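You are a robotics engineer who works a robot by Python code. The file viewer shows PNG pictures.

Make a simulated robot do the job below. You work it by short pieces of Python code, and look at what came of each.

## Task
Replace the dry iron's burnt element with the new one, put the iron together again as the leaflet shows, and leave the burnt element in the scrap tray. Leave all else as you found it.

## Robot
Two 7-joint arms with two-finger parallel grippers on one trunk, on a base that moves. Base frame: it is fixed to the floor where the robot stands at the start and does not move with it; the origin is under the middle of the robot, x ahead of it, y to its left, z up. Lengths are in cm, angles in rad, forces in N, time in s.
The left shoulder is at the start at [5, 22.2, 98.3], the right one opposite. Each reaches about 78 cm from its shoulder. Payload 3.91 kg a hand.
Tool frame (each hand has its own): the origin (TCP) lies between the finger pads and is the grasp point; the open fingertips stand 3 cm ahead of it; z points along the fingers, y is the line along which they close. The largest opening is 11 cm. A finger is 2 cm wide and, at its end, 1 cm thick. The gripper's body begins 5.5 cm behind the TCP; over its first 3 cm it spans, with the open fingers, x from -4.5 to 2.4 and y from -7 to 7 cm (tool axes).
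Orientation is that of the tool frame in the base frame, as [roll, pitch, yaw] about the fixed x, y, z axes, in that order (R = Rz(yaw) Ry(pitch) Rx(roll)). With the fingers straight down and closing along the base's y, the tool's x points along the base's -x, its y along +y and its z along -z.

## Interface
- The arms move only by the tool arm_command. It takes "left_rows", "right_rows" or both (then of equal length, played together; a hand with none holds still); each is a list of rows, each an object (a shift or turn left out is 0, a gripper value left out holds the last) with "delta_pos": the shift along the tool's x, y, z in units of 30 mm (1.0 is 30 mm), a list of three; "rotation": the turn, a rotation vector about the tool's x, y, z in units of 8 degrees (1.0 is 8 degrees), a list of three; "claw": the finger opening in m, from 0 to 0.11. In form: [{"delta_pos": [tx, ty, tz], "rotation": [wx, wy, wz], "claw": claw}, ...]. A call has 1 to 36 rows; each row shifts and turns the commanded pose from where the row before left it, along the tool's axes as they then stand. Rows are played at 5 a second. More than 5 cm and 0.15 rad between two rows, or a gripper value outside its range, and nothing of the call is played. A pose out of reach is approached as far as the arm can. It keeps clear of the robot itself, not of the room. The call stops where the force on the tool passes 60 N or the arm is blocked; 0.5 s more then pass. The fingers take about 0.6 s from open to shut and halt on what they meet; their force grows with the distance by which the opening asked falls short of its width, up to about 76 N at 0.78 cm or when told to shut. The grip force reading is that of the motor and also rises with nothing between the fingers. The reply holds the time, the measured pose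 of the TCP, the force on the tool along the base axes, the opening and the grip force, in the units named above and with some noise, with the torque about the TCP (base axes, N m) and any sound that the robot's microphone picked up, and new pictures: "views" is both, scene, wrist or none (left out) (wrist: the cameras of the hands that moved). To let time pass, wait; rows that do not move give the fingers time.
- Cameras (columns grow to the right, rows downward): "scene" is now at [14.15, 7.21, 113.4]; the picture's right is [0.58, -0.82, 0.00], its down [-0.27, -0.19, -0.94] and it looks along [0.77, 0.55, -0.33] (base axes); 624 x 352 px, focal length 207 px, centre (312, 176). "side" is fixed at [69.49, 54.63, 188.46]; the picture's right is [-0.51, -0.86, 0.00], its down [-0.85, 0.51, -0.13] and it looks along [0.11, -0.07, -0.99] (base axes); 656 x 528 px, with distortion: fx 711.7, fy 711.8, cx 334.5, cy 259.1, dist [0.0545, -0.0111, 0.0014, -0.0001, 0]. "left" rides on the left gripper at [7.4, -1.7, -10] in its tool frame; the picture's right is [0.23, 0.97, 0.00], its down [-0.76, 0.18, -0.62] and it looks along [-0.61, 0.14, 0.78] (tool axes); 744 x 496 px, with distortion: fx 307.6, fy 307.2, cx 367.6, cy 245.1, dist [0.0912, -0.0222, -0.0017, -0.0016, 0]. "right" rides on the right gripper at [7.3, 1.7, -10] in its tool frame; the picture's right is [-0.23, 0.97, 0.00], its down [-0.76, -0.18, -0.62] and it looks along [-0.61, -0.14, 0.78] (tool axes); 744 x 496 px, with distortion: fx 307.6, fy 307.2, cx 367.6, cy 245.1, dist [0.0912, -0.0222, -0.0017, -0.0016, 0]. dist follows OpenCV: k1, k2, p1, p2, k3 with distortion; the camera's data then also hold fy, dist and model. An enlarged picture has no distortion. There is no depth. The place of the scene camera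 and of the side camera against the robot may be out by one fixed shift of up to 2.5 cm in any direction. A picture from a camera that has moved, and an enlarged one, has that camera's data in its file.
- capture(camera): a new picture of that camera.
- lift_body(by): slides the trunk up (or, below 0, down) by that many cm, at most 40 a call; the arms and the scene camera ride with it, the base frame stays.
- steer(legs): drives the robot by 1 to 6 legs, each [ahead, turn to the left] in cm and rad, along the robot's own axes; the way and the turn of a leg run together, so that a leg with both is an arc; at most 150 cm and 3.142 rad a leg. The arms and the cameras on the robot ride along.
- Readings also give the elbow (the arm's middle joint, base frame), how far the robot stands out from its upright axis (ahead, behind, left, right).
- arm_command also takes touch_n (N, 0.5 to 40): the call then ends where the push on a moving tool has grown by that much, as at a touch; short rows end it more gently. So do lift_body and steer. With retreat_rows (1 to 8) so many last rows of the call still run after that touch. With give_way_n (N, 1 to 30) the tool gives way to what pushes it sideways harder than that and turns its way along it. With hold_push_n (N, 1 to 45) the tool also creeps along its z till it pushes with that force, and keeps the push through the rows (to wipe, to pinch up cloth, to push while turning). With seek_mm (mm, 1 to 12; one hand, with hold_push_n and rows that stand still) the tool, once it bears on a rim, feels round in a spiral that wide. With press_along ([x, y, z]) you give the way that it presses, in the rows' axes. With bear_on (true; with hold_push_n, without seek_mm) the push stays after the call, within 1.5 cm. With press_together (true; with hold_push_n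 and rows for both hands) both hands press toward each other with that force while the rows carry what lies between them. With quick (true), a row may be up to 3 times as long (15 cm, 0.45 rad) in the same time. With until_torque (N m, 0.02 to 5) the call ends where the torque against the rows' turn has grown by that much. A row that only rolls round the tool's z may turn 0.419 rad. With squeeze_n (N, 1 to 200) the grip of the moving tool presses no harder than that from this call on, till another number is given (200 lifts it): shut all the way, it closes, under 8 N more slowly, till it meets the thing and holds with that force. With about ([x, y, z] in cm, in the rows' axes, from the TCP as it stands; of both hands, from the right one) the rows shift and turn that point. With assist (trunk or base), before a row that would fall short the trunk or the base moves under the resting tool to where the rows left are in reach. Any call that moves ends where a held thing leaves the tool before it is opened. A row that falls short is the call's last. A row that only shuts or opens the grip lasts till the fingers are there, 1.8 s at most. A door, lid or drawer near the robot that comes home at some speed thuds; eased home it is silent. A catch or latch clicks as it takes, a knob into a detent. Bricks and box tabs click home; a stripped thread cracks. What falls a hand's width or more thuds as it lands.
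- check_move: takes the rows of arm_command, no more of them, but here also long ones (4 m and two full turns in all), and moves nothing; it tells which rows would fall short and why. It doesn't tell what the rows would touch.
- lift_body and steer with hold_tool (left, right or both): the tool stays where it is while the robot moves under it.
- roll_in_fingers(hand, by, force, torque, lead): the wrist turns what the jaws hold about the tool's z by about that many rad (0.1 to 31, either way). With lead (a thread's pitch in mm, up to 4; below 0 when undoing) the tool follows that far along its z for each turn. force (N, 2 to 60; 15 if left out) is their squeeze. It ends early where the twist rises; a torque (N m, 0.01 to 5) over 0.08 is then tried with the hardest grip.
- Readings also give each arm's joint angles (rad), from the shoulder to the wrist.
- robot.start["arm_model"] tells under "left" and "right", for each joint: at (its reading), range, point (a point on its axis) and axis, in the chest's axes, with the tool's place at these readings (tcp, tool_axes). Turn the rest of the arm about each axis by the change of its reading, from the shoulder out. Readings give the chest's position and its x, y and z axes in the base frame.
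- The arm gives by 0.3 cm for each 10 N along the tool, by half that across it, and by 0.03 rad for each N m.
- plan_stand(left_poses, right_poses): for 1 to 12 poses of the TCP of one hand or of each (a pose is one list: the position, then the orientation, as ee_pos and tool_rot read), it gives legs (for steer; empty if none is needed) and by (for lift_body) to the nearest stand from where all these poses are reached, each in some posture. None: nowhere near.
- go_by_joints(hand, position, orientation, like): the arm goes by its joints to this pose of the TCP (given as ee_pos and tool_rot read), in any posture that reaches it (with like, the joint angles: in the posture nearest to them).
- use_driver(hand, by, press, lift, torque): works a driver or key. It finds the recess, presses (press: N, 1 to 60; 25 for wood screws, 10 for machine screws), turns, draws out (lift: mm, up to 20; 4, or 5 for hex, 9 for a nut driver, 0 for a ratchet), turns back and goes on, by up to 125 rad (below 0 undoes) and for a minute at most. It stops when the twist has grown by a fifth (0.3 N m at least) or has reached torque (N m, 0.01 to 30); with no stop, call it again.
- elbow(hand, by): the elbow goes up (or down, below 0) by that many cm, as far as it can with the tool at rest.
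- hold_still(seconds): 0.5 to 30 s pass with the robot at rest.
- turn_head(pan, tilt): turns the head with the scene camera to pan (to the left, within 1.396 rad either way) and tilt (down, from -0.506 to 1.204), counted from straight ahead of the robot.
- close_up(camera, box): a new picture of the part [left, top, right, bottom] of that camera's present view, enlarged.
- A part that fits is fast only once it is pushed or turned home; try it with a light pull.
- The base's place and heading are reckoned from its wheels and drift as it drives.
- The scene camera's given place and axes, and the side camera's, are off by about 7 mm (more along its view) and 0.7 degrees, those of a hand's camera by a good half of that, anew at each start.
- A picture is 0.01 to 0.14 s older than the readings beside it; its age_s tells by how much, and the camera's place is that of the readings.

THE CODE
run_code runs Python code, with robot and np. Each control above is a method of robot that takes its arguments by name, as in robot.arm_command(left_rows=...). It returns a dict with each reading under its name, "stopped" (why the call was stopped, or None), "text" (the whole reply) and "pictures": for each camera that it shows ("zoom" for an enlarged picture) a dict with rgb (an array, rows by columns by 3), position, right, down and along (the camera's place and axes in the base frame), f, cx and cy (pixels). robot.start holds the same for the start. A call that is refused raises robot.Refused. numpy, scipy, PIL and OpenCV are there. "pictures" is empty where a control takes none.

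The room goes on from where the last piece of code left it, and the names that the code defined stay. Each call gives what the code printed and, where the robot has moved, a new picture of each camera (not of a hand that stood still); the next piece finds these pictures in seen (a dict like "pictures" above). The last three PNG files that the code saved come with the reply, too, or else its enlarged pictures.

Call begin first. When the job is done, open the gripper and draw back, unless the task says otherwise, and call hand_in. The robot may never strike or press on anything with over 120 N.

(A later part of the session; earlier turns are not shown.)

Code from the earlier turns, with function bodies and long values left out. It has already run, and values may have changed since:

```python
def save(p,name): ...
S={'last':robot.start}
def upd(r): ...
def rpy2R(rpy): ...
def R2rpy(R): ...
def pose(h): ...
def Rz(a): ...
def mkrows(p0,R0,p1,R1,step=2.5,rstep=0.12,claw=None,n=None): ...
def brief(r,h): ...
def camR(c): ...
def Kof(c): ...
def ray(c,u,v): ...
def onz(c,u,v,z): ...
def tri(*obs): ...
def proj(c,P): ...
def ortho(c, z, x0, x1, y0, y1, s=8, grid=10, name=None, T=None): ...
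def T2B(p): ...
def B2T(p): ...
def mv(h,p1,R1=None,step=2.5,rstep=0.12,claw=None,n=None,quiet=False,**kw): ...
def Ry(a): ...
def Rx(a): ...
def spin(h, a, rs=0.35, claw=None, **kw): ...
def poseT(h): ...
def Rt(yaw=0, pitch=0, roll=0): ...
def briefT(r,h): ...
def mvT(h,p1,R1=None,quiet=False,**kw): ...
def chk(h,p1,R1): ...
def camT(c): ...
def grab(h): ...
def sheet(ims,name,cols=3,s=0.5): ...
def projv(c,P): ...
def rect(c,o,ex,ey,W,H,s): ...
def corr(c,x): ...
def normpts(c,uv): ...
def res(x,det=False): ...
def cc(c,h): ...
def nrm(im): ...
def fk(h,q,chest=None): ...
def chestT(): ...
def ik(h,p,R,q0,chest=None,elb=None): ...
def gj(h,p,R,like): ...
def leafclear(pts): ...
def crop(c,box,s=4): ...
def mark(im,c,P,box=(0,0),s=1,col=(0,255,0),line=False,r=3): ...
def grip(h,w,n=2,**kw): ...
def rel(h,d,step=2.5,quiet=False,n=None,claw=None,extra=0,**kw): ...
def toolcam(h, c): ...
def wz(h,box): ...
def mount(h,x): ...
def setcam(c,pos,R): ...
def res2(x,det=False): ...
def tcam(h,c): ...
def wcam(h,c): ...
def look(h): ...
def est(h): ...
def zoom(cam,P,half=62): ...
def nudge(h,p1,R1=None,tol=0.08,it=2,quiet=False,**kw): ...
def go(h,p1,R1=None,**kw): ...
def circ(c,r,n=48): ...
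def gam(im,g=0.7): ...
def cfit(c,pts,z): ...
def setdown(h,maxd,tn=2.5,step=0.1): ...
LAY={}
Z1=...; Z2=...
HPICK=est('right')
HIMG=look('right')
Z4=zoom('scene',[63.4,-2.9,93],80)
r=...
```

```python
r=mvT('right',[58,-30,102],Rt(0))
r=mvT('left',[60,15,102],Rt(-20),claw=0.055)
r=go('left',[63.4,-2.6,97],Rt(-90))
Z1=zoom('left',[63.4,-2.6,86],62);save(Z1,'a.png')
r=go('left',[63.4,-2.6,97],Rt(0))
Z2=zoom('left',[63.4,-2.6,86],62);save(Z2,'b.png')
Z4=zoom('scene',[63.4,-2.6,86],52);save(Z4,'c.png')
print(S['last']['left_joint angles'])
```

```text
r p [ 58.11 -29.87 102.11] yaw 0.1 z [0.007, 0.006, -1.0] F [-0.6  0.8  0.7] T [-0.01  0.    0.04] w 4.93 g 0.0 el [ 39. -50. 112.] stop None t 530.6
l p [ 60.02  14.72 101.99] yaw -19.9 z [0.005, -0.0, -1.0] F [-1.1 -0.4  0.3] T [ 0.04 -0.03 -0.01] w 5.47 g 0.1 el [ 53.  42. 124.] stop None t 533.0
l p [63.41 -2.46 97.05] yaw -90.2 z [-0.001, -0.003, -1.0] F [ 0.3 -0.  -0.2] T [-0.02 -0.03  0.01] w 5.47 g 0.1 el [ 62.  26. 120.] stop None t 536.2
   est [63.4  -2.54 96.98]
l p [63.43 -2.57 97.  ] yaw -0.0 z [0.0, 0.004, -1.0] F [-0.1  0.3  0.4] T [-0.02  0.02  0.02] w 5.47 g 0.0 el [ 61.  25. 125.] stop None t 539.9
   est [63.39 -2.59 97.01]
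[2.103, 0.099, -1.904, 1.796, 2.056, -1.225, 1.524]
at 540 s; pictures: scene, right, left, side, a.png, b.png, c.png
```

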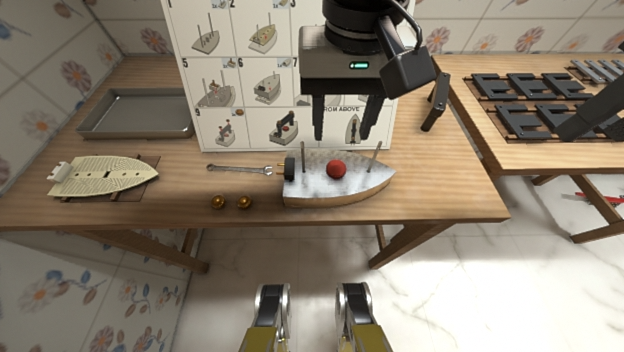

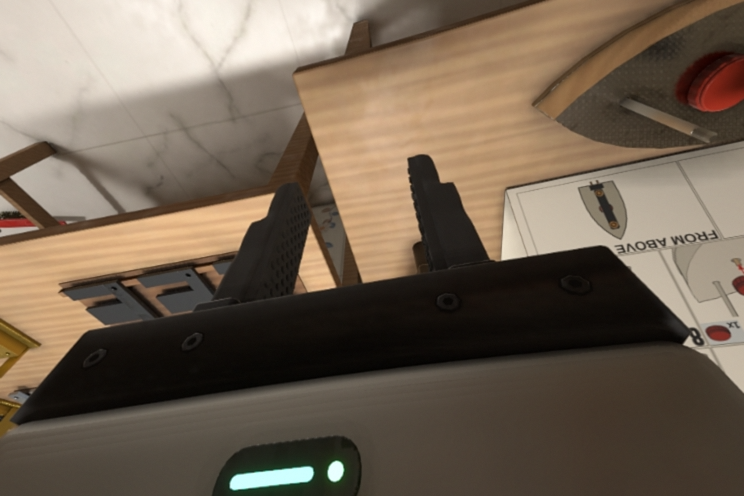

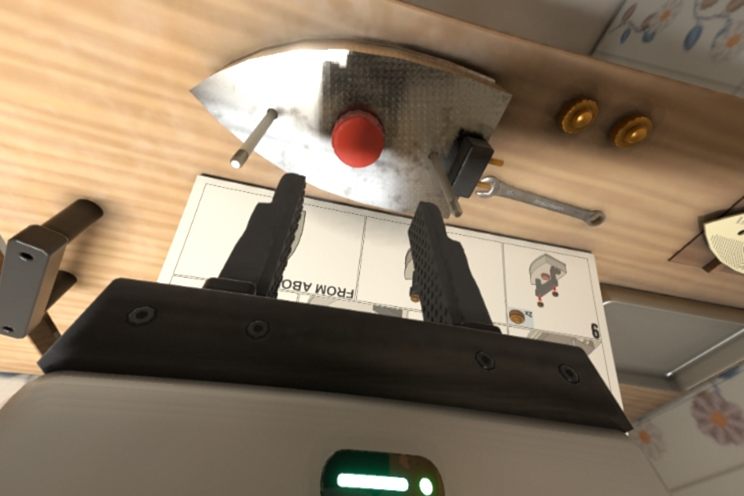

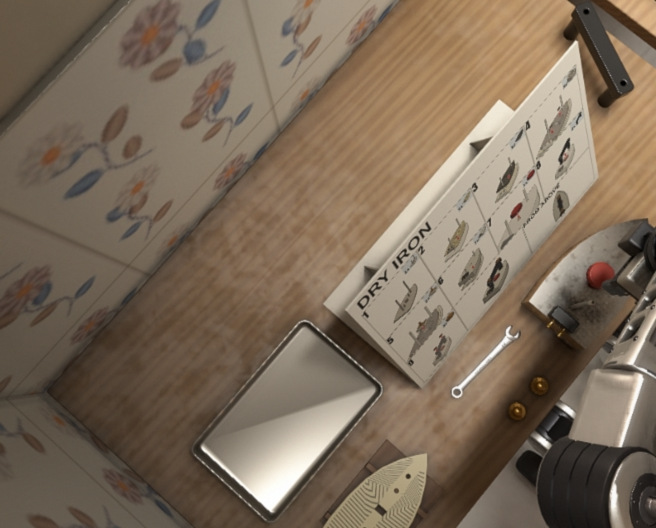

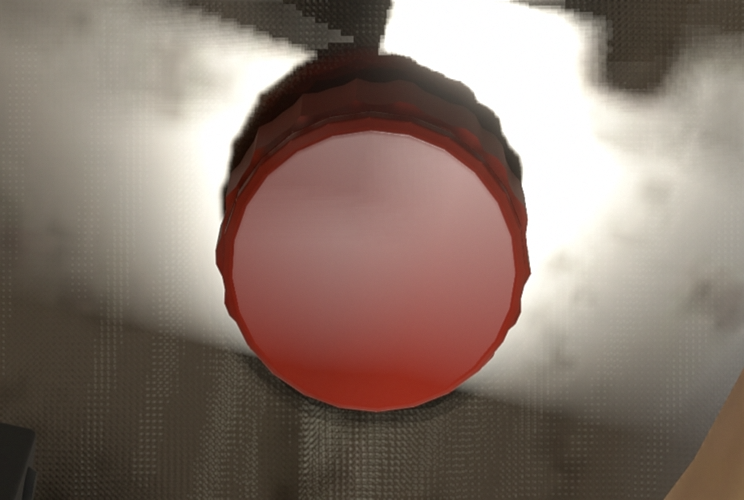

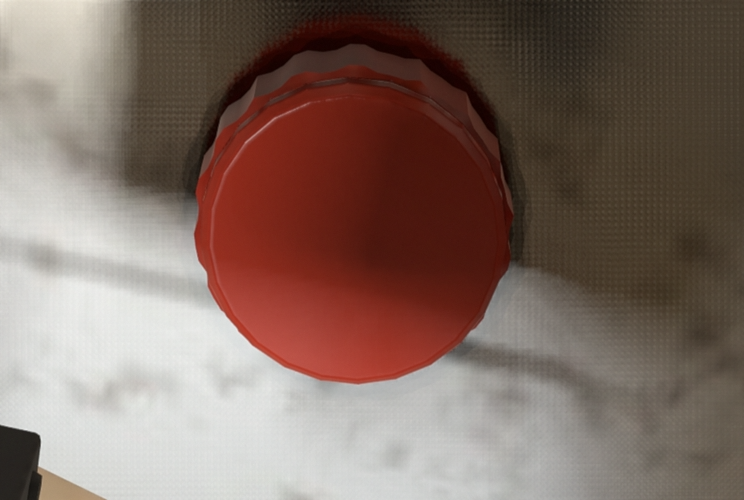

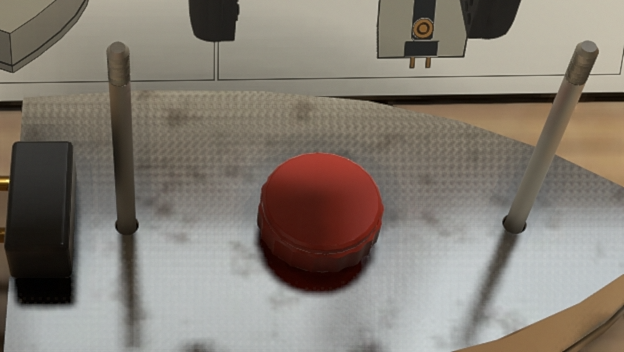

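```python
P,e=tri((Z1,373,270),(Z2,354,236));print(P,e)
print(onz(Z1,373,270,86.3),onz(Z2,354,236,86.3))
KNOB=(onz(Z1,373,270,86.3)+onz(Z2,354,236,86.3))/2
r=go('left',[KNOB[0],KNOB[1],96],Rt(-90))
r=go('left',[KNOB[0],KNOB[1],88.0],Rt(-90),step=1.0,touch_n=5)
Z1=zoom('left',KNOB,70);save(Z1,'a.png')
```

```text
[63.42 -2.86 85.91] [0.07, 0.07]
[63.45 -2.75 86.3 ] [63.21 -2.85 86.3 ]
l p [63.29 -2.76 95.98] yaw -90.1 z [0.002, -0.0, -1.0] F [-0.9  0.2 -0.4] T [-0.   -0.01  0.  ] w 5.47 g 0.0 el [ 63.  26. 120.] stop None t 544.2
   est [63.34 -2.82 96.  ]
l p [63.24 -2.83 87.98] yaw -90.0 z [-0.003, 0.001, -1.0] F [ 0.4 -0.7 -0.2] T [ 0.02 -0.03 -0.02] w 5.47 g 0.1 el [ 63.  24. 116.] stop None t 549.0
   est [63.36 -2.95 87.94]
at 549 s; pictures: scene, left, side, a.png
```

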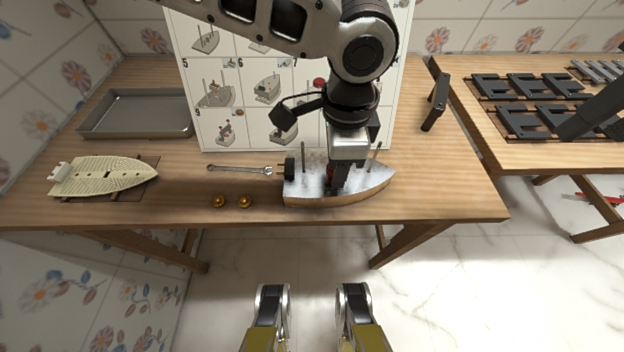

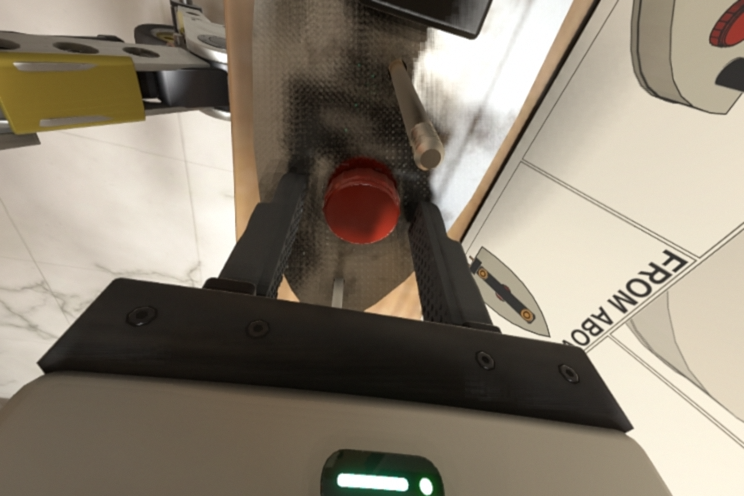

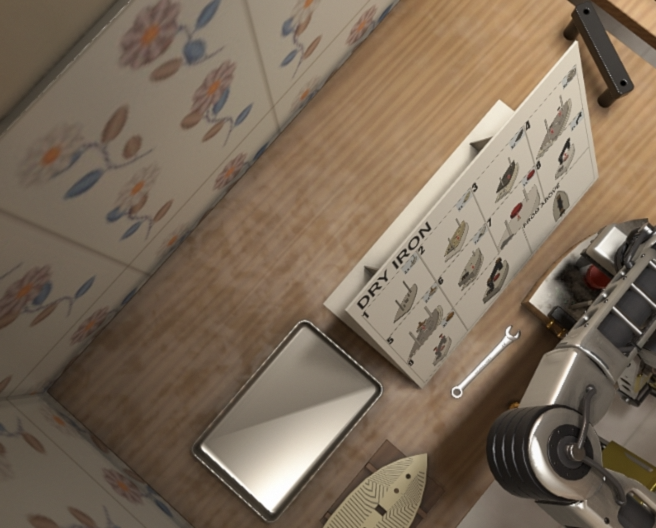

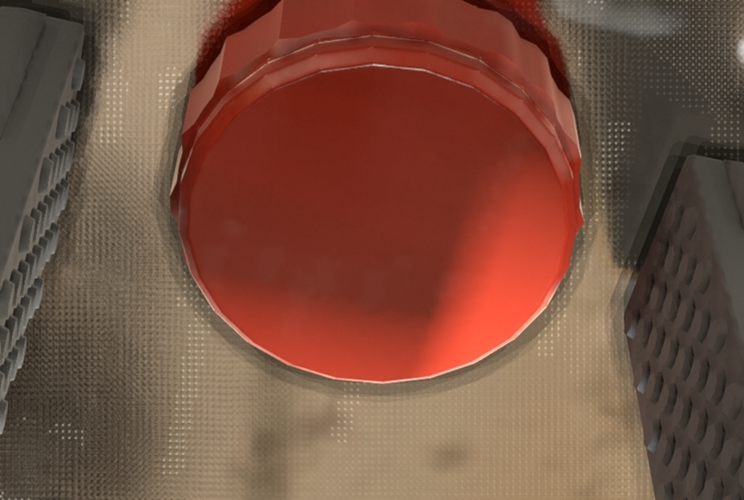

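```python
pts=[(376,66),(184,240),(568,218),(382,382),(237,332),(520,330),(280,88),(482,92)]
for z in [85.9,86.1,86.3]:
    print(cfit(Z1,pts,z),cfit(Z2,[(354,95),(208,240),(499,236),(358,381),(245,140),(465,330)],z))
c=cfit(Z1,pts,86.1)[0]
r=rel('left',np.r_[c[:2]-Z1['tool'][0][:2],-0.05],n=2,extra=1)
r=grip('left',0.042);r=grip('left',0.0,n=1,squeeze_n=15);r=grip('left',0.0,n=2,squeeze_n=50)
KPICK=est('left');print(KPICK[0]);KIMG=wz('left',[300,140,424,260]);save(KIMG,'a.png')
for i in range(7):
    r=rel('left',[0,0,0.2],n=2,extra=1)
    if r['left_force'][2]<-18: break
```

```text
(array([63.4 , -2.92, 85.9 ]), np.float64(1.69), 0.017) (array([63.47, -2.81, 85.9 ]), np.float64(1.697), 0.004)
(array([63.38, -2.79, 86.1 ]), np.float64(1.662), 0.017) (array([63.39, -2.82, 86.1 ]), np.float64(1.682), 0.004)
(array([63.35, -2.66, 86.3 ]), np.float64(1.635), 0.016) (array([63.31, -2.83, 86.3 ]), np.float64(1.666), 0.004)
l p [63.16 -2.64 87.86] yaw -90.2 z [0.002, -0.003, -1.0] F [-0.4  0.6 -0.1] T [-0.04 -0.02  0.  ] w 5.47 g 0.1 el [ 63.  24. 116.] stop None t 549.7
l p [63.17 -2.63 87.85] yaw -90.2 z [-0.0, -0.003, -1.0] F [-0.6  0.2 -0.4] T [-0.01  0.03  0.  ] w 4.18 g 0.1 el [ 64.  25. 116.] stop None t 550.5
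l p [63.35 -2.77 87.91] yaw -90.0 z [0.005, -0.002, -1.0] F [2.3 0.1 0.4] T [ 0.01 -0.07 -0.01] w 3.72 g 18.9 el [ 64.  25. 116.] stop None t 551.5
   >> heard: pop
l p [63.37 -2.77 87.91] yaw -90.0 z [-0.001, -0.001, -1.0] F [2.9 1.4 0.3] T [ 0.02 -0.14 -0.02] w 3.67 g 45.4 el [ 64.  25. 116.] stop None t 552.0
[63.35 -2.81 87.88]
l p [63.29 -2.78 87.96] yaw -90.0 z [0.004, -0.002, -1.0] F [ 2.7 -0.5  0.4] T [-0.   -0.14  0.  ] w 3.67 g 45.5 el [ 63.  25. 117.] stop None t 552.7
l p [63.4  -2.76 88.28] yaw -90.0 z [0.004, -0.002, -1.0] F [ 3.   1.  -2.3] T [-0.   -0.16 -0.01] w 3.67 g 45.2 el [ 63.  25. 116.] stop None t 553.4
l p [63.19 -2.77 88.52] yaw -90.2 z [-0.001, -0.001, -1.0] F [-0.4  1.6 -0.9] T [ 0.    0.01 -0.03] w 3.67 g 44.8 el [ 63.  25. 116.] stop None t 554.1
l p [63.29 -2.64 88.56] yaw -90.0 z [-0.001, -0.002, -1.0] F [ 0.5  0.5 -2.7] T [-0.02  0.01  0.01] w 3.67 g 45.5 el [ 63.  25. 117.] stop None t 554.8
l p [63.32 -2.7  88.89] yaw -90.0 z [-0.001, -0.002, -1.0] F [-0.   0.9 -2. ] T [ 0.03 -0.02 -0.02] w 3.67 g 44.8 el [ 63.  25. 117.] stop None t 555.5
l p [63.31 -2.69 89.26] yaw -90.0 z [-0.003, -0.002, -1.0] F [ 0.1 -0.8 -2.9] T [ 0.03 -0.    0.03] w 3.67 g 44.9 el [ 63.  25. 117.] stop None t 556.6
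l p [63.29 -2.67 89.41] yaw -90.0 z [-0.003, -0.0, -1.0] F [ 0.   1.3 -3.7] T [ 0.05 -0.01 -0.02] w 3.67 g 44.7 el [ 63.  25. 117.] stop None t 557.4
at 557 s; pictures: scene, left, side, a.png
```

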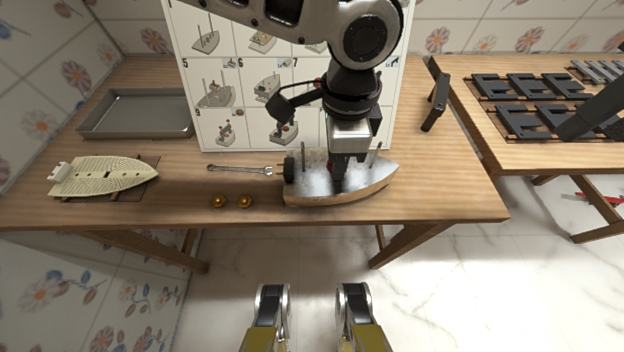

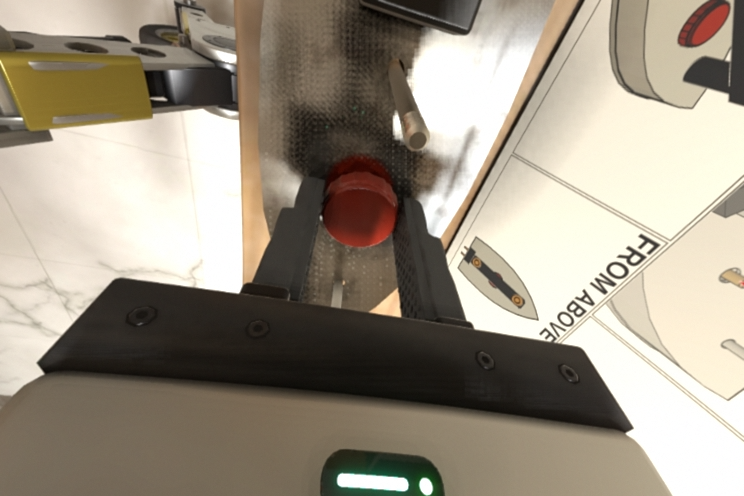

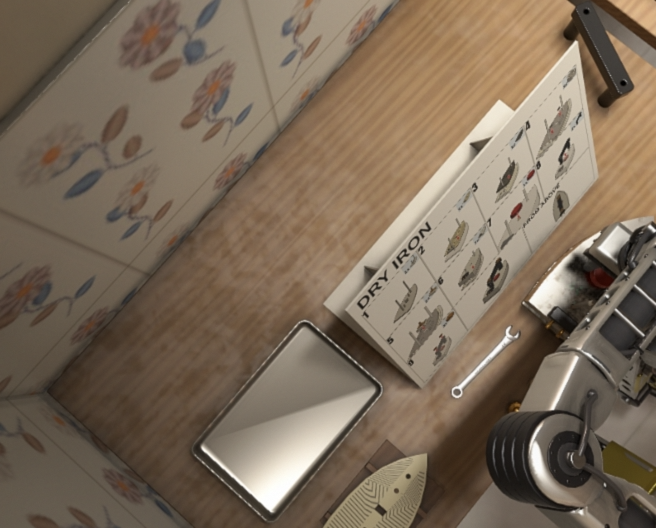

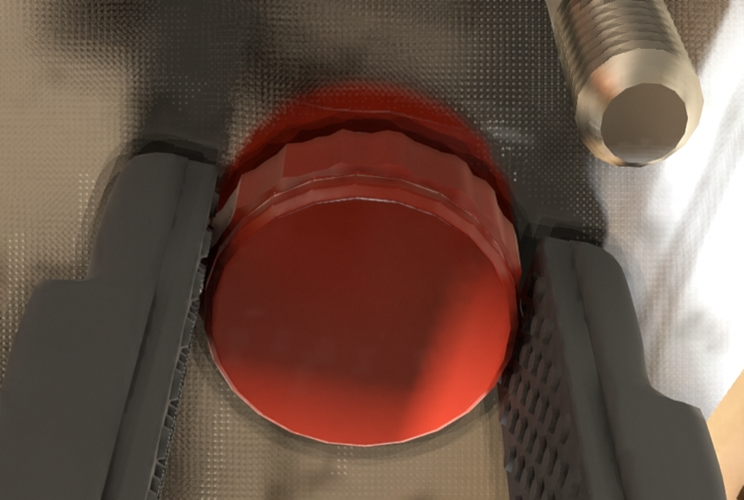

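```python
r=upd(robot.hold_still(seconds=1.5));print(r['left_mean force'])
Z4=zoom('scene',[63.4,-4,84],75);save(Z4,'a.png')
Z2=zoom('right',[63.4,-8,84],110);save(Z2,'b.png')
Z3=zoom('side',[63.4,2,84],60);save(Z3,'c.png')
```

```text
[-0.34, 0.53, -3.18]
at 559 s; pictures: scene, side, a.png, b.png, c.png
```

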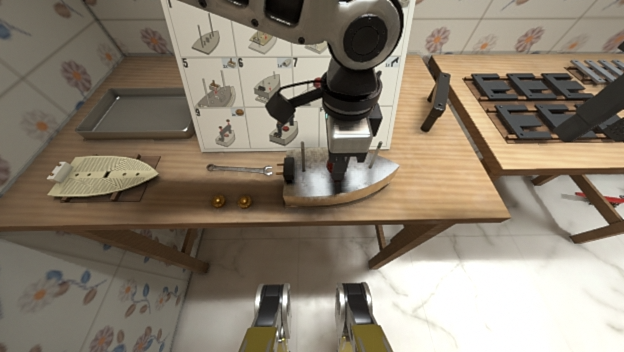

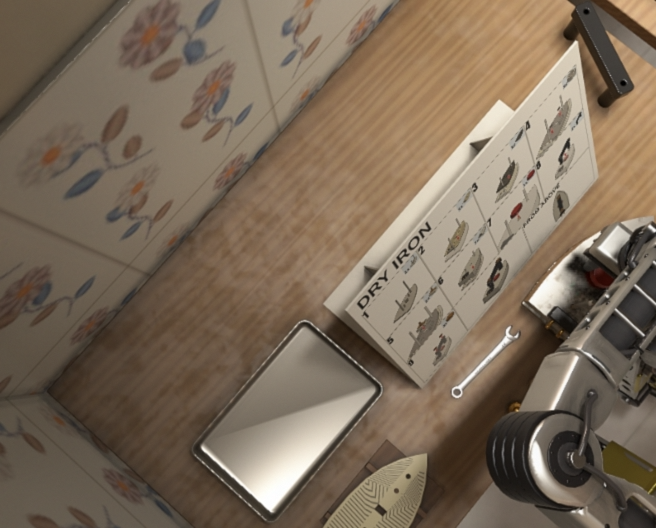

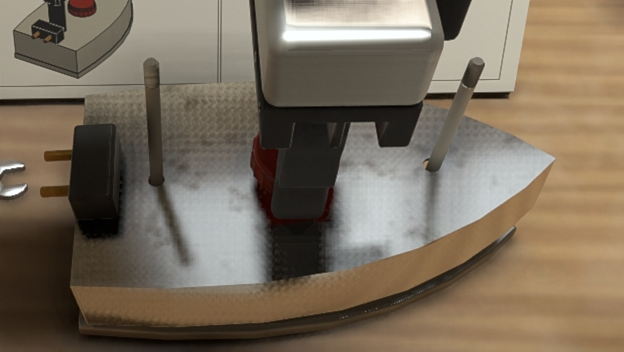

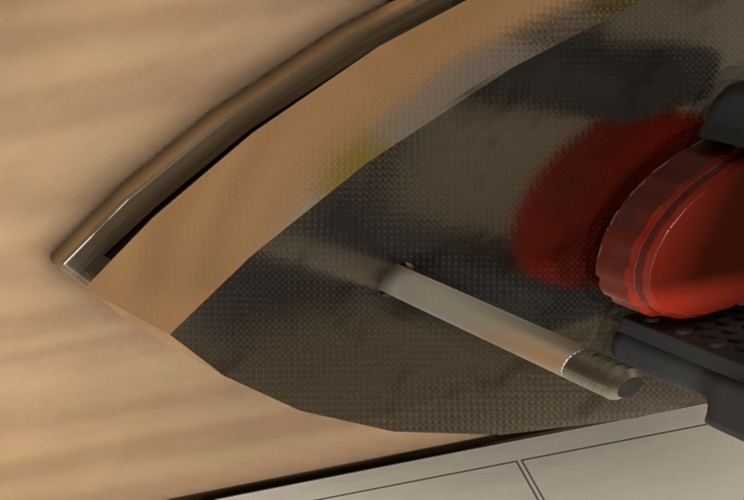

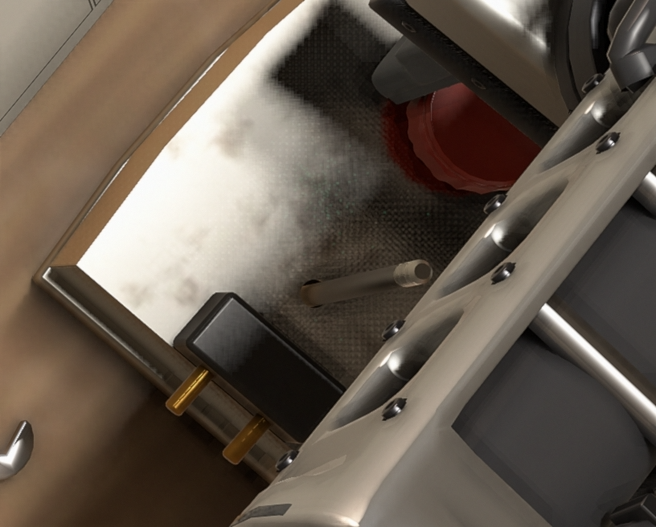

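```python
p,R=est('left')
r=rel('left',KPICK[0]+[0,0,0.35]-p,step=0.15,touch_n=8)
for i in range(9):
    r=rel('left',[0,0,-0.1],n=1,extra=2)
    if r['left_force'][2]>14: break
Z4=zoom('scene',[63.4,-4,84],75);save(Z4,'a.png')
```

```text
l p [63.35 -2.73 88.4 ] yaw -90.0 z [-0.001, -0.0, -1.0] F [1.2 0.2 1. ] T [ 0.06 -0.05 -0.01] w 3.67 g 44.7 el [ 63.  25. 116.] stop None t 560.9
l p [63.34 -2.72 88.39] yaw -90.0 z [-0.001, -0.0, -1.0] F [0.1 0.7 3. ] T [ 0.05 -0.05 -0.02] w 3.67 g 45.4 el [ 63.  25. 116.] stop None t 561.6
l p [63.37 -2.71 88.35] yaw -90.0 z [0.001, 0.0, -1.0] F [0.9 1.  6.6] T [ 0.09 -0.09  0.  ] w 3.67 g 45.3 el [ 64.  24. 116.] stop None t 562.3
l p [63.3  -2.78 87.87] yaw -90.1 z [0.001, 0.003, -1.0] F [-0.6  2.8  0.4] T [ 0.12 -0.03  0.02] w 3.67 g 45.0 el [ 64.  25. 116.] stop None t 563.0
l p [63.29 -2.72 87.99] yaw -90.0 z [0.005, 0.003, -1.0] F [1.3 2.5 1.9] T [ 0.15 -0.07  0.03] w 3.67 g 45.3 el [ 64.  24. 116.] stop None t 563.7
l p [63.39 -2.8  87.91] yaw -90.1 z [-0.002, 0.005, -1.0] F [0.1 3.7 2.5] T [ 0.14 -0.03 -0.03] w 3.67 g 45.6 el [ 64.  24. 116.] stop None t 564.4
l p [63.37 -2.8  87.9 ] yaw -90.0 z [0.005, 0.004, -1.0] F [1.5 3.  6.1] T [ 0.16 -0.04  0.  ] w 3.67 g 45.3 el [ 64.  24. 116.] stop None t 565.1
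l p [63.36 -2.79 87.9 ] yaw -90.2 z [0.004, -0.0, -1.0] F [1.4 2.6 5.2] T [ 0.09 -0.04 -0.05] w 3.67 g 45.0 el [ 63.  25. 116.] stop None t 565.8
l p [63.36 -2.78 87.9 ] yaw -90.2 z [0.006, -0.0, -1.0] F [1.1 2.2 8.3] T [ 0.09 -0.06  0.01] w 3.67 g 45.0 el [ 63.  25. 116.] stop None t 566.5
l p [63.36 -2.78 87.9 ] yaw -90.0 z [0.005, -0.001, -1.0] F [1.9 1.8 9.6] T [ 0.14 -0.07 -0.01] w 3.67 g 44.9 el [ 64.  25. 116.] stop None t 567.2
at 567 s; pictures: scene, left, side, a.png
```

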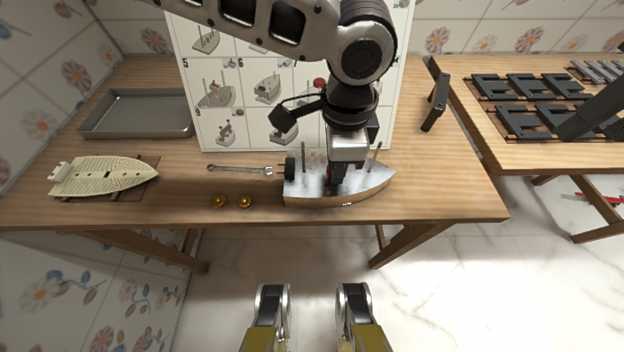

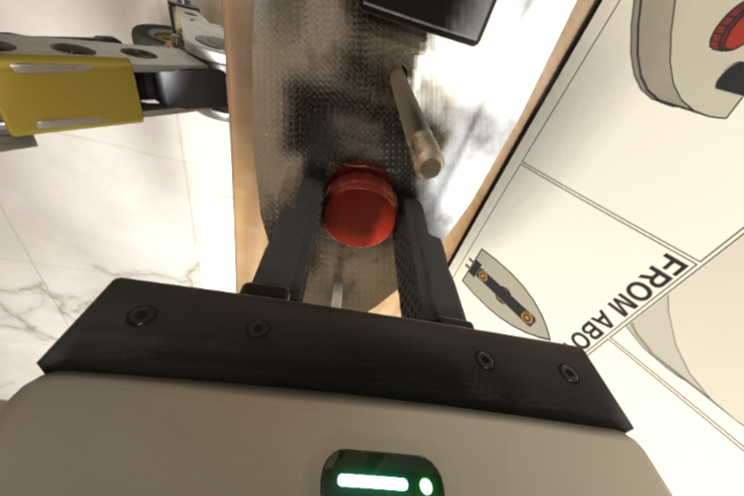

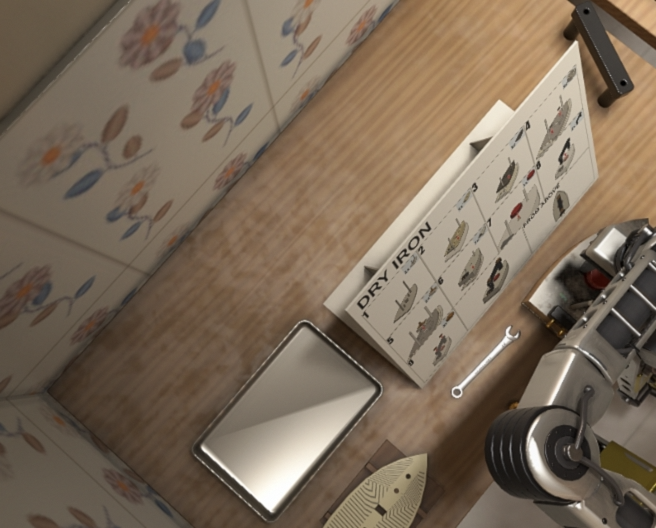

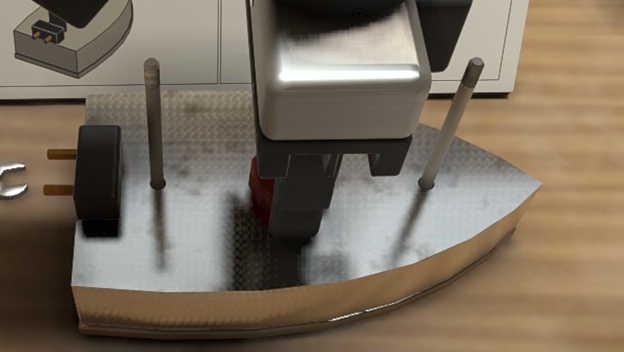

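```python
for i in range(8):
    r=rel('left',[0,0,-0.1],n=1,extra=2)
    if r['left_force'][2]>24 or 'heard' in r['text']: break
```

```text
l p [63.36 -2.81 87.89] yaw -90.0 z [0.006, 0.005, -1.0] F [ 0.7  4.5 11.4] T [ 0.2  -0.04 -0.03] w 3.67 g 45.4 el [ 64.  24. 116.] stop None t 567.9
l p [63.36 -2.8  87.89] yaw -90.0 z [0.005, 0.001, -1.0] F [ 1.3  4.7 13.3] T [ 0.14 -0.03 -0.01] w 3.67 g 45.3 el [ 64.  25. 116.] stop None t 568.6
l p [63.37 -2.81 87.89] yaw -90.1 z [0.002, 0.004, -1.0] F [-0.3  5.  16.7] T [0.26 0.02 0.  ] w 3.67 g 44.8 el [ 63.  25. 116.] stop None t 569.3
l p [63.38 -2.8  87.89] yaw -90.1 z [0.003, 0.001, -1.0] F [-0.8  5.6 21.5] T [0.14 0.05 0.02] w 3.67 g 45.0 el [ 63.  24. 116.] stop None t 570.0
l p [63.39 -2.81 87.89] yaw -90.1 z [0.003, 0.001, -1.0] F [-0.7  5.2 20. ] T [0.19 0.07 0.02] w 3.67 g 44.9 el [ 63.  24. 116.] stop None t 570.7
l p [63.39 -2.84 87.88] yaw -90.1 z [0.003, 0.003, -1.0] F [-1.6  5.9 22.4] T [ 0.24  0.1  -0.04] w 3.67 g 44.9 el [ 64.  24. 116.] stop None t 571.4
l p [63.38 -2.83 87.88] yaw -90.1 z [0.005, -0.001, -1.0] F [-0.3  5.4 23.9] T [0.19 0.03 0.01] w 3.67 g 45.7 el [ 63.  25. 116.] stop None t 572.1
l p [63.38 -2.84 87.88] yaw -90.1 z [0.005, -0.001, -1.0] F [ 0.4  6.  27.1] T [0.18 0.03 0.  ] w 3.67 g 45.6 el [ 63.  25. 116.] stop None t 572.8
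at 573 s; pictures: scene, side
```

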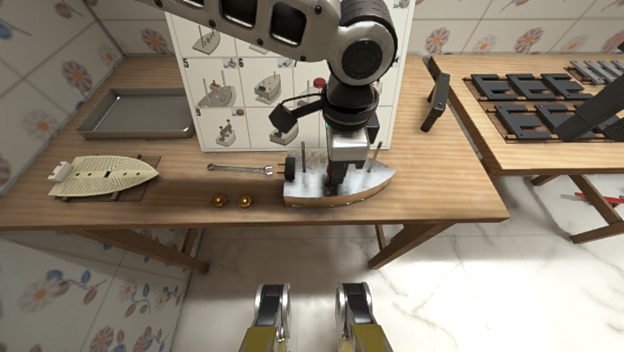

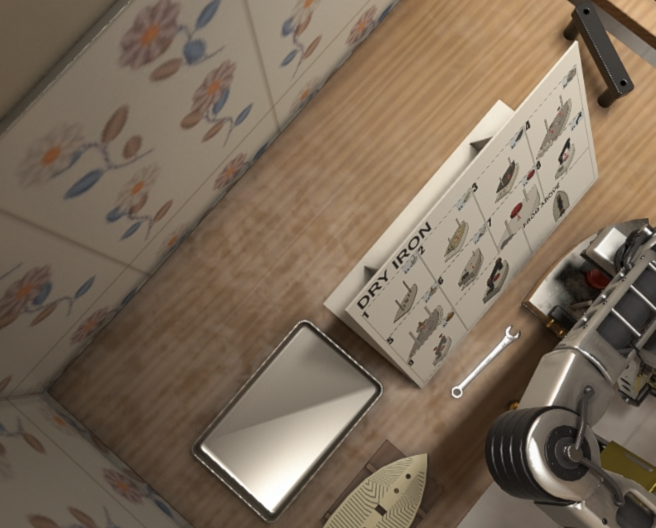

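```python
r=rel('left',[0,0.05,0.6],n=3,extra=2)
for i in range(16):
    r=rel('left',[0,0,0.1],n=1,extra=2)
    if r['left_force'][2]<-20 or poseT('left')[0][2]>88.3: break
```

```text
l p [63.37 -2.81 87.88] yaw -90.1 z [0.005, -0.005, -1.0] F [ 1.9  1.3 12.3] T [ 0.07 -0.02  0.  ] w 3.67 g 45.4 el [ 63.  25. 116.] stop None t 573.9
l p [63.39 -2.83 87.88] yaw -90.1 z [0.002, -0.002, -1.0] F [-0.4  3.2 12.8] T [ 0.11  0.01 -0.05] w 3.67 g 45.6 el [ 64.  24. 116.] stop None t 574.6
l p [63.4  -2.83 87.89] yaw -90.1 z [0.002, -0.002, -1.0] F [-0.3  2.1  8.7] T [ 0.11 -0.01  0.01] w 3.67 g 45.5 el [ 64.  24. 116.] stop None t 575.3
l p [63.38 -2.82 87.89] yaw -90.2 z [0.005, -0.003, -1.0] F [1.8 0.1 7.7] T [ 0.03 -0.02  0.03] w 3.67 g 45.5 el [ 64.  25. 116.] stop None t 576.0
l p [63.38 -2.84 87.89] yaw -90.1 z [0.003, -0.001, -1.0] F [1.1 1.5 6.2] T [ 0.1  -0.05  0.02] w 3.67 g 45.6 el [ 64.  25. 116.] stop None t 576.7
l p [63.39 -2.84 87.89] yaw -90.1 z [0.002, -0.001, -1.0] F [0.3 0.7 4.3] T [ 0.07 -0.02  0.02] w 3.67 g 45.7 el [ 64.  25. 116.] stop None t 577.4
l p [63.39 -2.84 87.9 ] yaw -90.0 z [-0.001, -0.001, -1.0] F [-0.4  0.8  2.5] T [ 0.04 -0.   -0.02] w 3.67 g 45.4 el [ 64.  25. 116.] stop None t 578.1
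l p [63.37 -2.83 87.9 ] yaw -90.0 z [0.003, -0.002, -1.0] F [ 2.2 -0.1 -1.7] T [ 0.02 -0.12  0.01] w 3.67 g 45.0 el [ 64.  25. 116.] stop None t 578.8
l p [63.37 -2.89 87.96] yaw -90.0 z [-0.001, -0.001, -1.0] F [ 0.8 -0.1 -1.9] T [ 0.01 -0.04  0.01] w 3.67 g 44.8 el [ 64.  25. 116.] stop None t 579.5
l p [63.29 -2.78 88.05] yaw -90.0 z [0.001, -0.003, -1.0] F [ 1.1 -0.6 -1.9] T [-0.03 -0.04  0.01] w 3.67 g 45.1 el [ 63.  25. 116.] stop None t 580.2
l p [63.38 -2.65 88.01] yaw -90.0 z [-0.001, -0.001, -1.0] F [ 0.5 -0.3 -0.4] T [-0.05  0.01  0.02] w 3.67 g 44.7 el [ 63.  25. 116.] stop None t 580.9
l p [63.28 -2.73 88.21] yaw -90.0 z [-0.001, -0.001, -1.0] F [-0.6 -0.9  0.2] T [-0.01 -0.06 -0.03] w 3.67 g 44.8 el [ 63.  25. 116.] stop None t 581.6
l p [63.3  -2.77 88.28] yaw -90.1 z [0.004, -0.001, -1.0] F [ 2.1 -1.  -1.2] T [-0.02 -0.1  -0.03] w 3.67 g 45.2 el [ 63.  25. 116.] stop None t 582.3
l p [63.36 -2.79 88.33] yaw -90.0 z [-0.002, -0.002, -1.0] F [ 0.3 -0.4 -0.8] T [ 0.02  0.02 -0.01] w 3.67 g 44.7 el [ 64.  25. 116.] stop None t 583.0
at 583 s; pictures: scene, left, side
```

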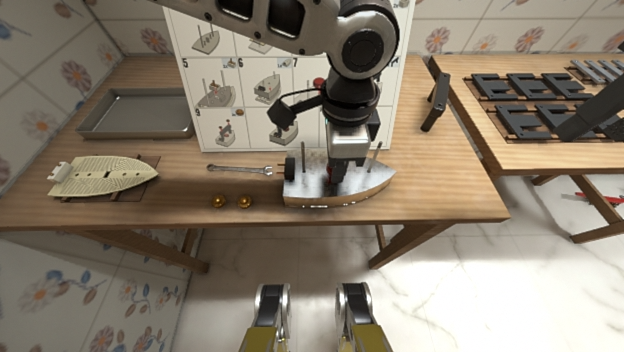

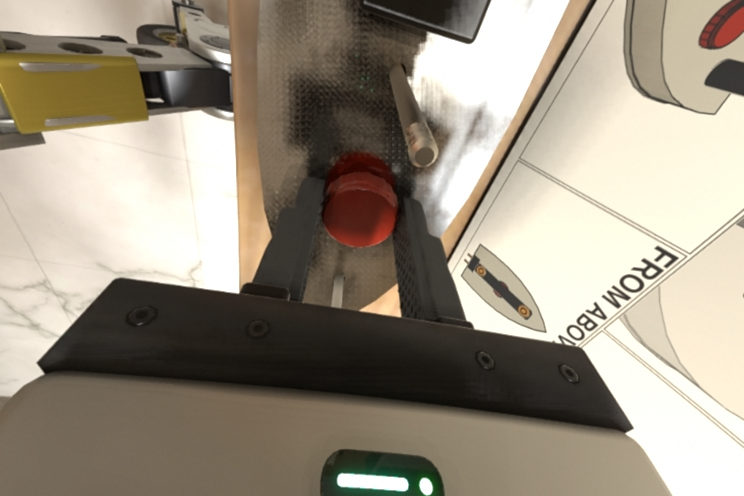

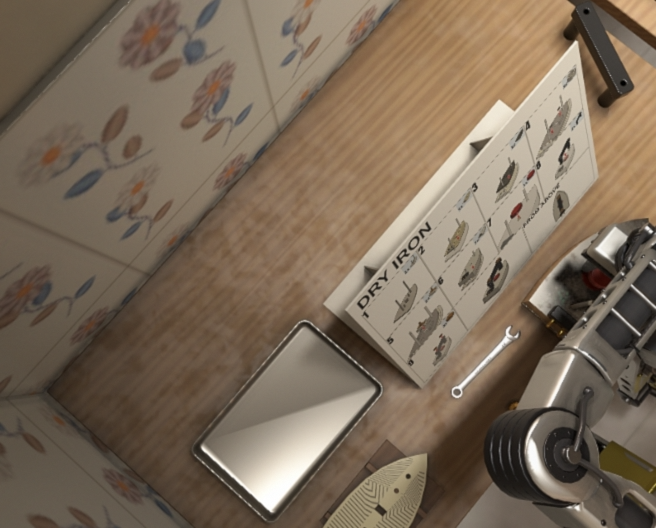

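```python
r=rel('left',[0,0,-0.4],step=0.1,extra=1)
qa=np.array(S['last']['right_joint angles']);print(qa)
for tp in [[63.3,-22,92],[63.3,-8.86,87.33]]:
  for q0 in [qa,qa*[1,1,1,1,1,-1,1]+[0,0,0,0,np.pi,0,np.pi]]:
    q,e=ik('right',np.array(tp),Rt(90,50),q0);print(tp,q,round(e,2),fk('right',q)[2][3])
print(chk('right',[63.3,-22,94],Rt(90,50)))
```

```text
l p [63.38 -2.77 88.08] yaw -90.0 z [-0.0, -0.002, -1.0] F [-0.2  0.1  0.2] T [0.03 0.01 0.02] w 3.67 g 45.1 el [ 63.  25. 116.] stop None t 584.1
[ 1.72  1.44 -1.29  2.29 -1.26  1.87 -2.24]
[63.3, -22, 92] [ 2.13  1.28 -2.56  2.45 -2.17  0.39 -2.99] 12.29 [ 42.92 -48.99 114.02]
[63.3, -22, 92] [ 1.27  1.48 -1.48  2.05  2.3  -1.03 -1.32] 0.0 [ 38.38 -50.22 109.28]
[63.3, -8.86, 87.33] [ 1.99  0.86 -2.56  2.29 -2.09  0.03 -2.99] 3.88 [ 53.11 -42.72 117.04]
[63.3, -8.86, 87.33] [ 0.99  1.12 -1.31  2.15  1.82 -0.79 -0.84] 0.0 [ 46.54 -46.71 102.75]
right hand would fall short: row 7, 8, 9, 10, 11, 12, 13, 14, 15 (row 7: joint 7 at its end (1 is at the shoulder); short by 0.7 cm and 0.105 rad; another posture of the arm reaches the last pose; with assist the robot looks for a place from which the rows are in reach)
at 584 s; pictures: scene, left, side
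```

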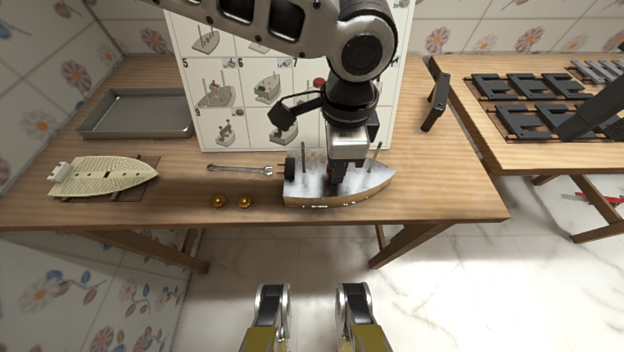

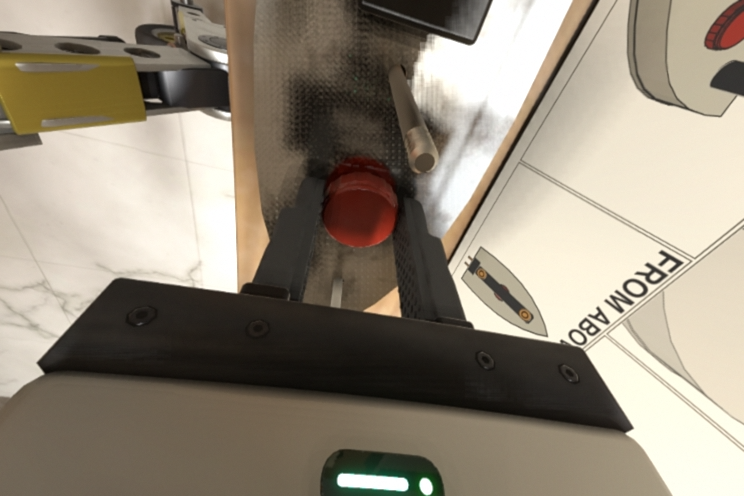

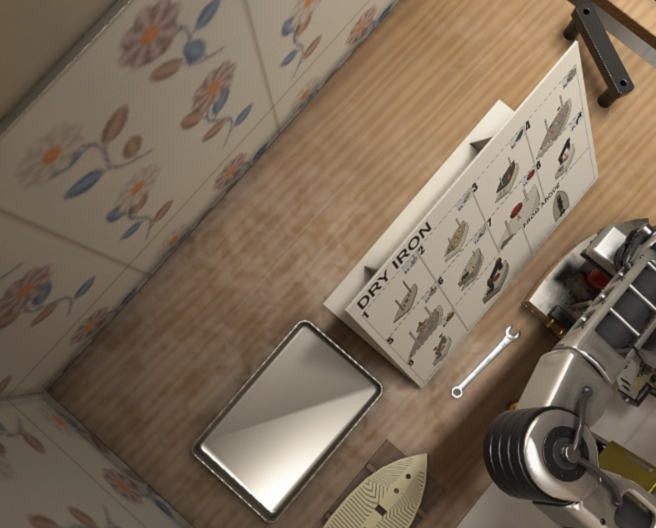

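```python
r=spin('right',np.radians(270),claw=0.026);briefT(r,'right');print(r['right_joint angles'])
print(chk('right',[63.3,-22,94],Rt(90,50)))
r=mvT('right',[63.3,-24,96],Rt(90,50))
r=go('right',[63.35,-17,89.0],Rt(90,50),step=1.5)
print(S['last']['right_joint angles'],chk('right',[63.3,-8.86,87.33],Rt(90,50)));briefT(S['last'],'left')
```

```text
r p [ 58.23 -30.03 102.05] yaw 89.9 z [0.003, -0.002, -1.0] F [-0.3  0.1  0.3] T [-0.01  0.01  0.02] w 2.53 g 0.1 el [ 39. -50. 112.] stop None t 587.4
[1.649, 1.449, -1.237, 2.304, -1.281, 1.864, 2.466]
every row is in reach
r p [ 63.   -23.76  96.03] yaw 89.9 z [-0.0, 0.768, -0.64] F [-0.4 -0.4  0.3] T [0.02 0.03 0.06] w 2.53 g 0.0 el [ 37. -50. 111.] stop None t 589.5
r p [ 63.29 -16.94  88.83] yaw 89.7 z [0.005, 0.766, -0.643] F [-0.  -0.1  0.1] T [-0.    0.02 -0.07] w 2.53 g 0.1 el [ 42. -50. 108.] stop None t 592.7
   est [ 63.25 -16.91  88.87]
[1.187, 1.358, -1.51, 2.101, -0.977, 0.843, 1.929] every row is in reach
l p [63.37 -2.77 88.09] yaw -90.0 z [-0.0, -0.002, -1.0] F [-0.2  0.4 -0.2] T [ 0.   -0.02  0.03] w 3.67 g 45.5 el [ 64.  24. 116.] stop None t 592.7
at 593 s; pictures: scene, right, side
```

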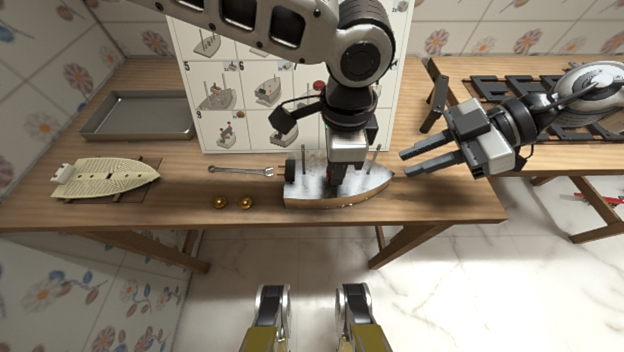

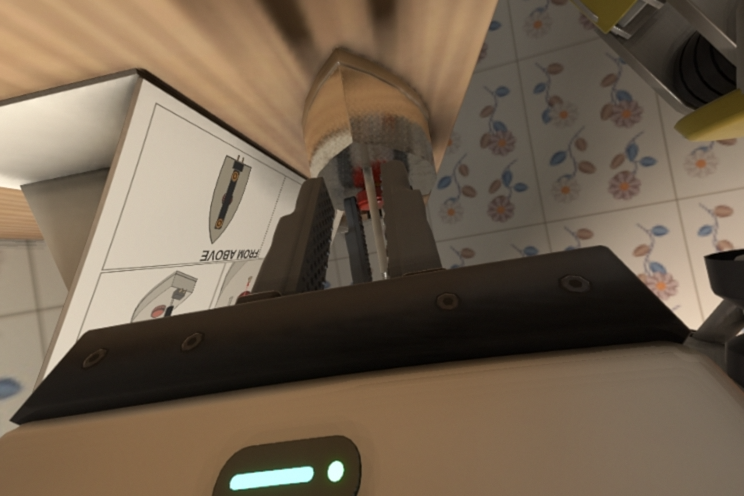

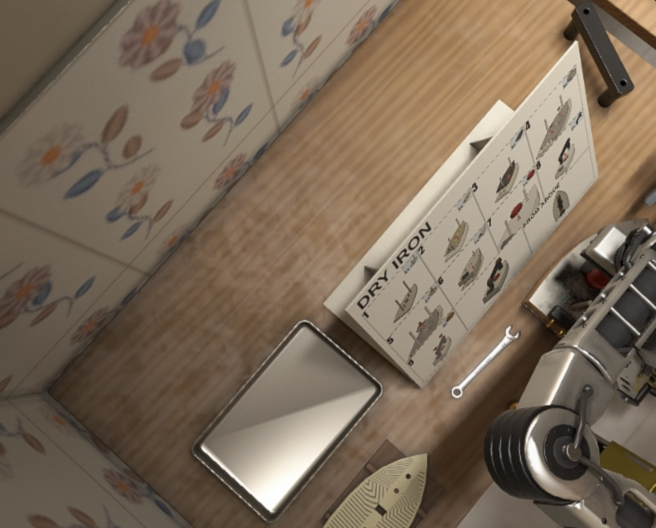

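```python
r=mvT('right',[63.35,-9.1,88.2],Rt(90,50),step=0.6,touch_n=4)
if not r['stopped']:
    setdown('right',1.6,tn=3)
    for i in range(6):
        r=rel('right',[0,0,-0.12],n=1,extra=2)
        if r['right_force'][2]>17: break
    briefT(r,'left')
Z4=zoom('scene',[63.4,-6,88],80);save(Z4,'a.png')
```

```text
r p [63.36 -9.14 88.46] yaw 90.1 z [-0.0, 0.764, -0.645] F [0.1 0.1 0.3] T [ 0.    0.01 -0.03] w 2.53 g 0.1 el [ 48. -47. 107.] stop None t 596.3
r p [63.27 -9.03 87.21] yaw 90.1 z [-0.0, 0.766, -0.643] F [0.  0.1 0.8] T [-0.01 -0.02  0.  ] w 2.53 g 0.1 el [ 48. -47. 106.] stop None t 600.3
   touched stopped in row 15 (right hand): the force on the tool change
r p [63.28 -9.02 87.21] yaw 90.3 z [-0.004, 0.768, -0.641] F [-0.4 -0.5  3.9] T [-0.01  0.03 -0.02] w 2.53 g 0.0 el [ 48. -47. 106.] stop None t 600.9
r p [63.29 -9.09 87.2 ] yaw 90.2 z [-0.001, 0.769, -0.639] F [-0.1  0.3  4.9] T [ 0.04  0.01 -0.01] w 2.53 g 0.1 el [ 48. -47. 106.] stop None t 601.6
r p [63.31 -9.05 87.2 ] yaw 90.1 z [0.001, 0.77, -0.638] F [ 0.9 -0.2  6.5] T [0.14 0.05 0.02] w 2.53 g 0.0 el [ 48. -47. 106.] stop None t 602.3
r p [63.48 -9.12 87.25] yaw 90.2 z [-0.001, 0.771, -0.636] F [-0.9  0.8 10.7] T [0.16 0.03 0.01] w 2.53 g 0.1 el [ 48. -47. 106.] stop None t 603.0
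r p [63.42 -9.14 87.24] yaw 90.3 z [-0.001, 0.773, -0.634] F [ 0.2  0.  12.5] T [0.2  0.02 0.01] w 2.53 g 0.0 el [ 47. -47. 106.] stop None t 603.7
r p [63.47 -9.15 87.24] yaw 90.2 z [0.001, 0.775, -0.632] F [ 0.6 -0.7 16.4] T [ 0.34  0.18 -0.04] w 2.53 g 0.0 el [ 48. -47. 106.] stop None t 604.4
l p [63.48 -2.82 88.13] yaw -90.0 z [0.004, -0.002, -1.0] F [ 1.4  0.6 -0.2] T [ 0.   -0.09  0.01] w 3.67 g 44.8 el [ 63.  25. 116.] stop None t 604.4
at 604 s; pictures: scene, right, side, a.png
```

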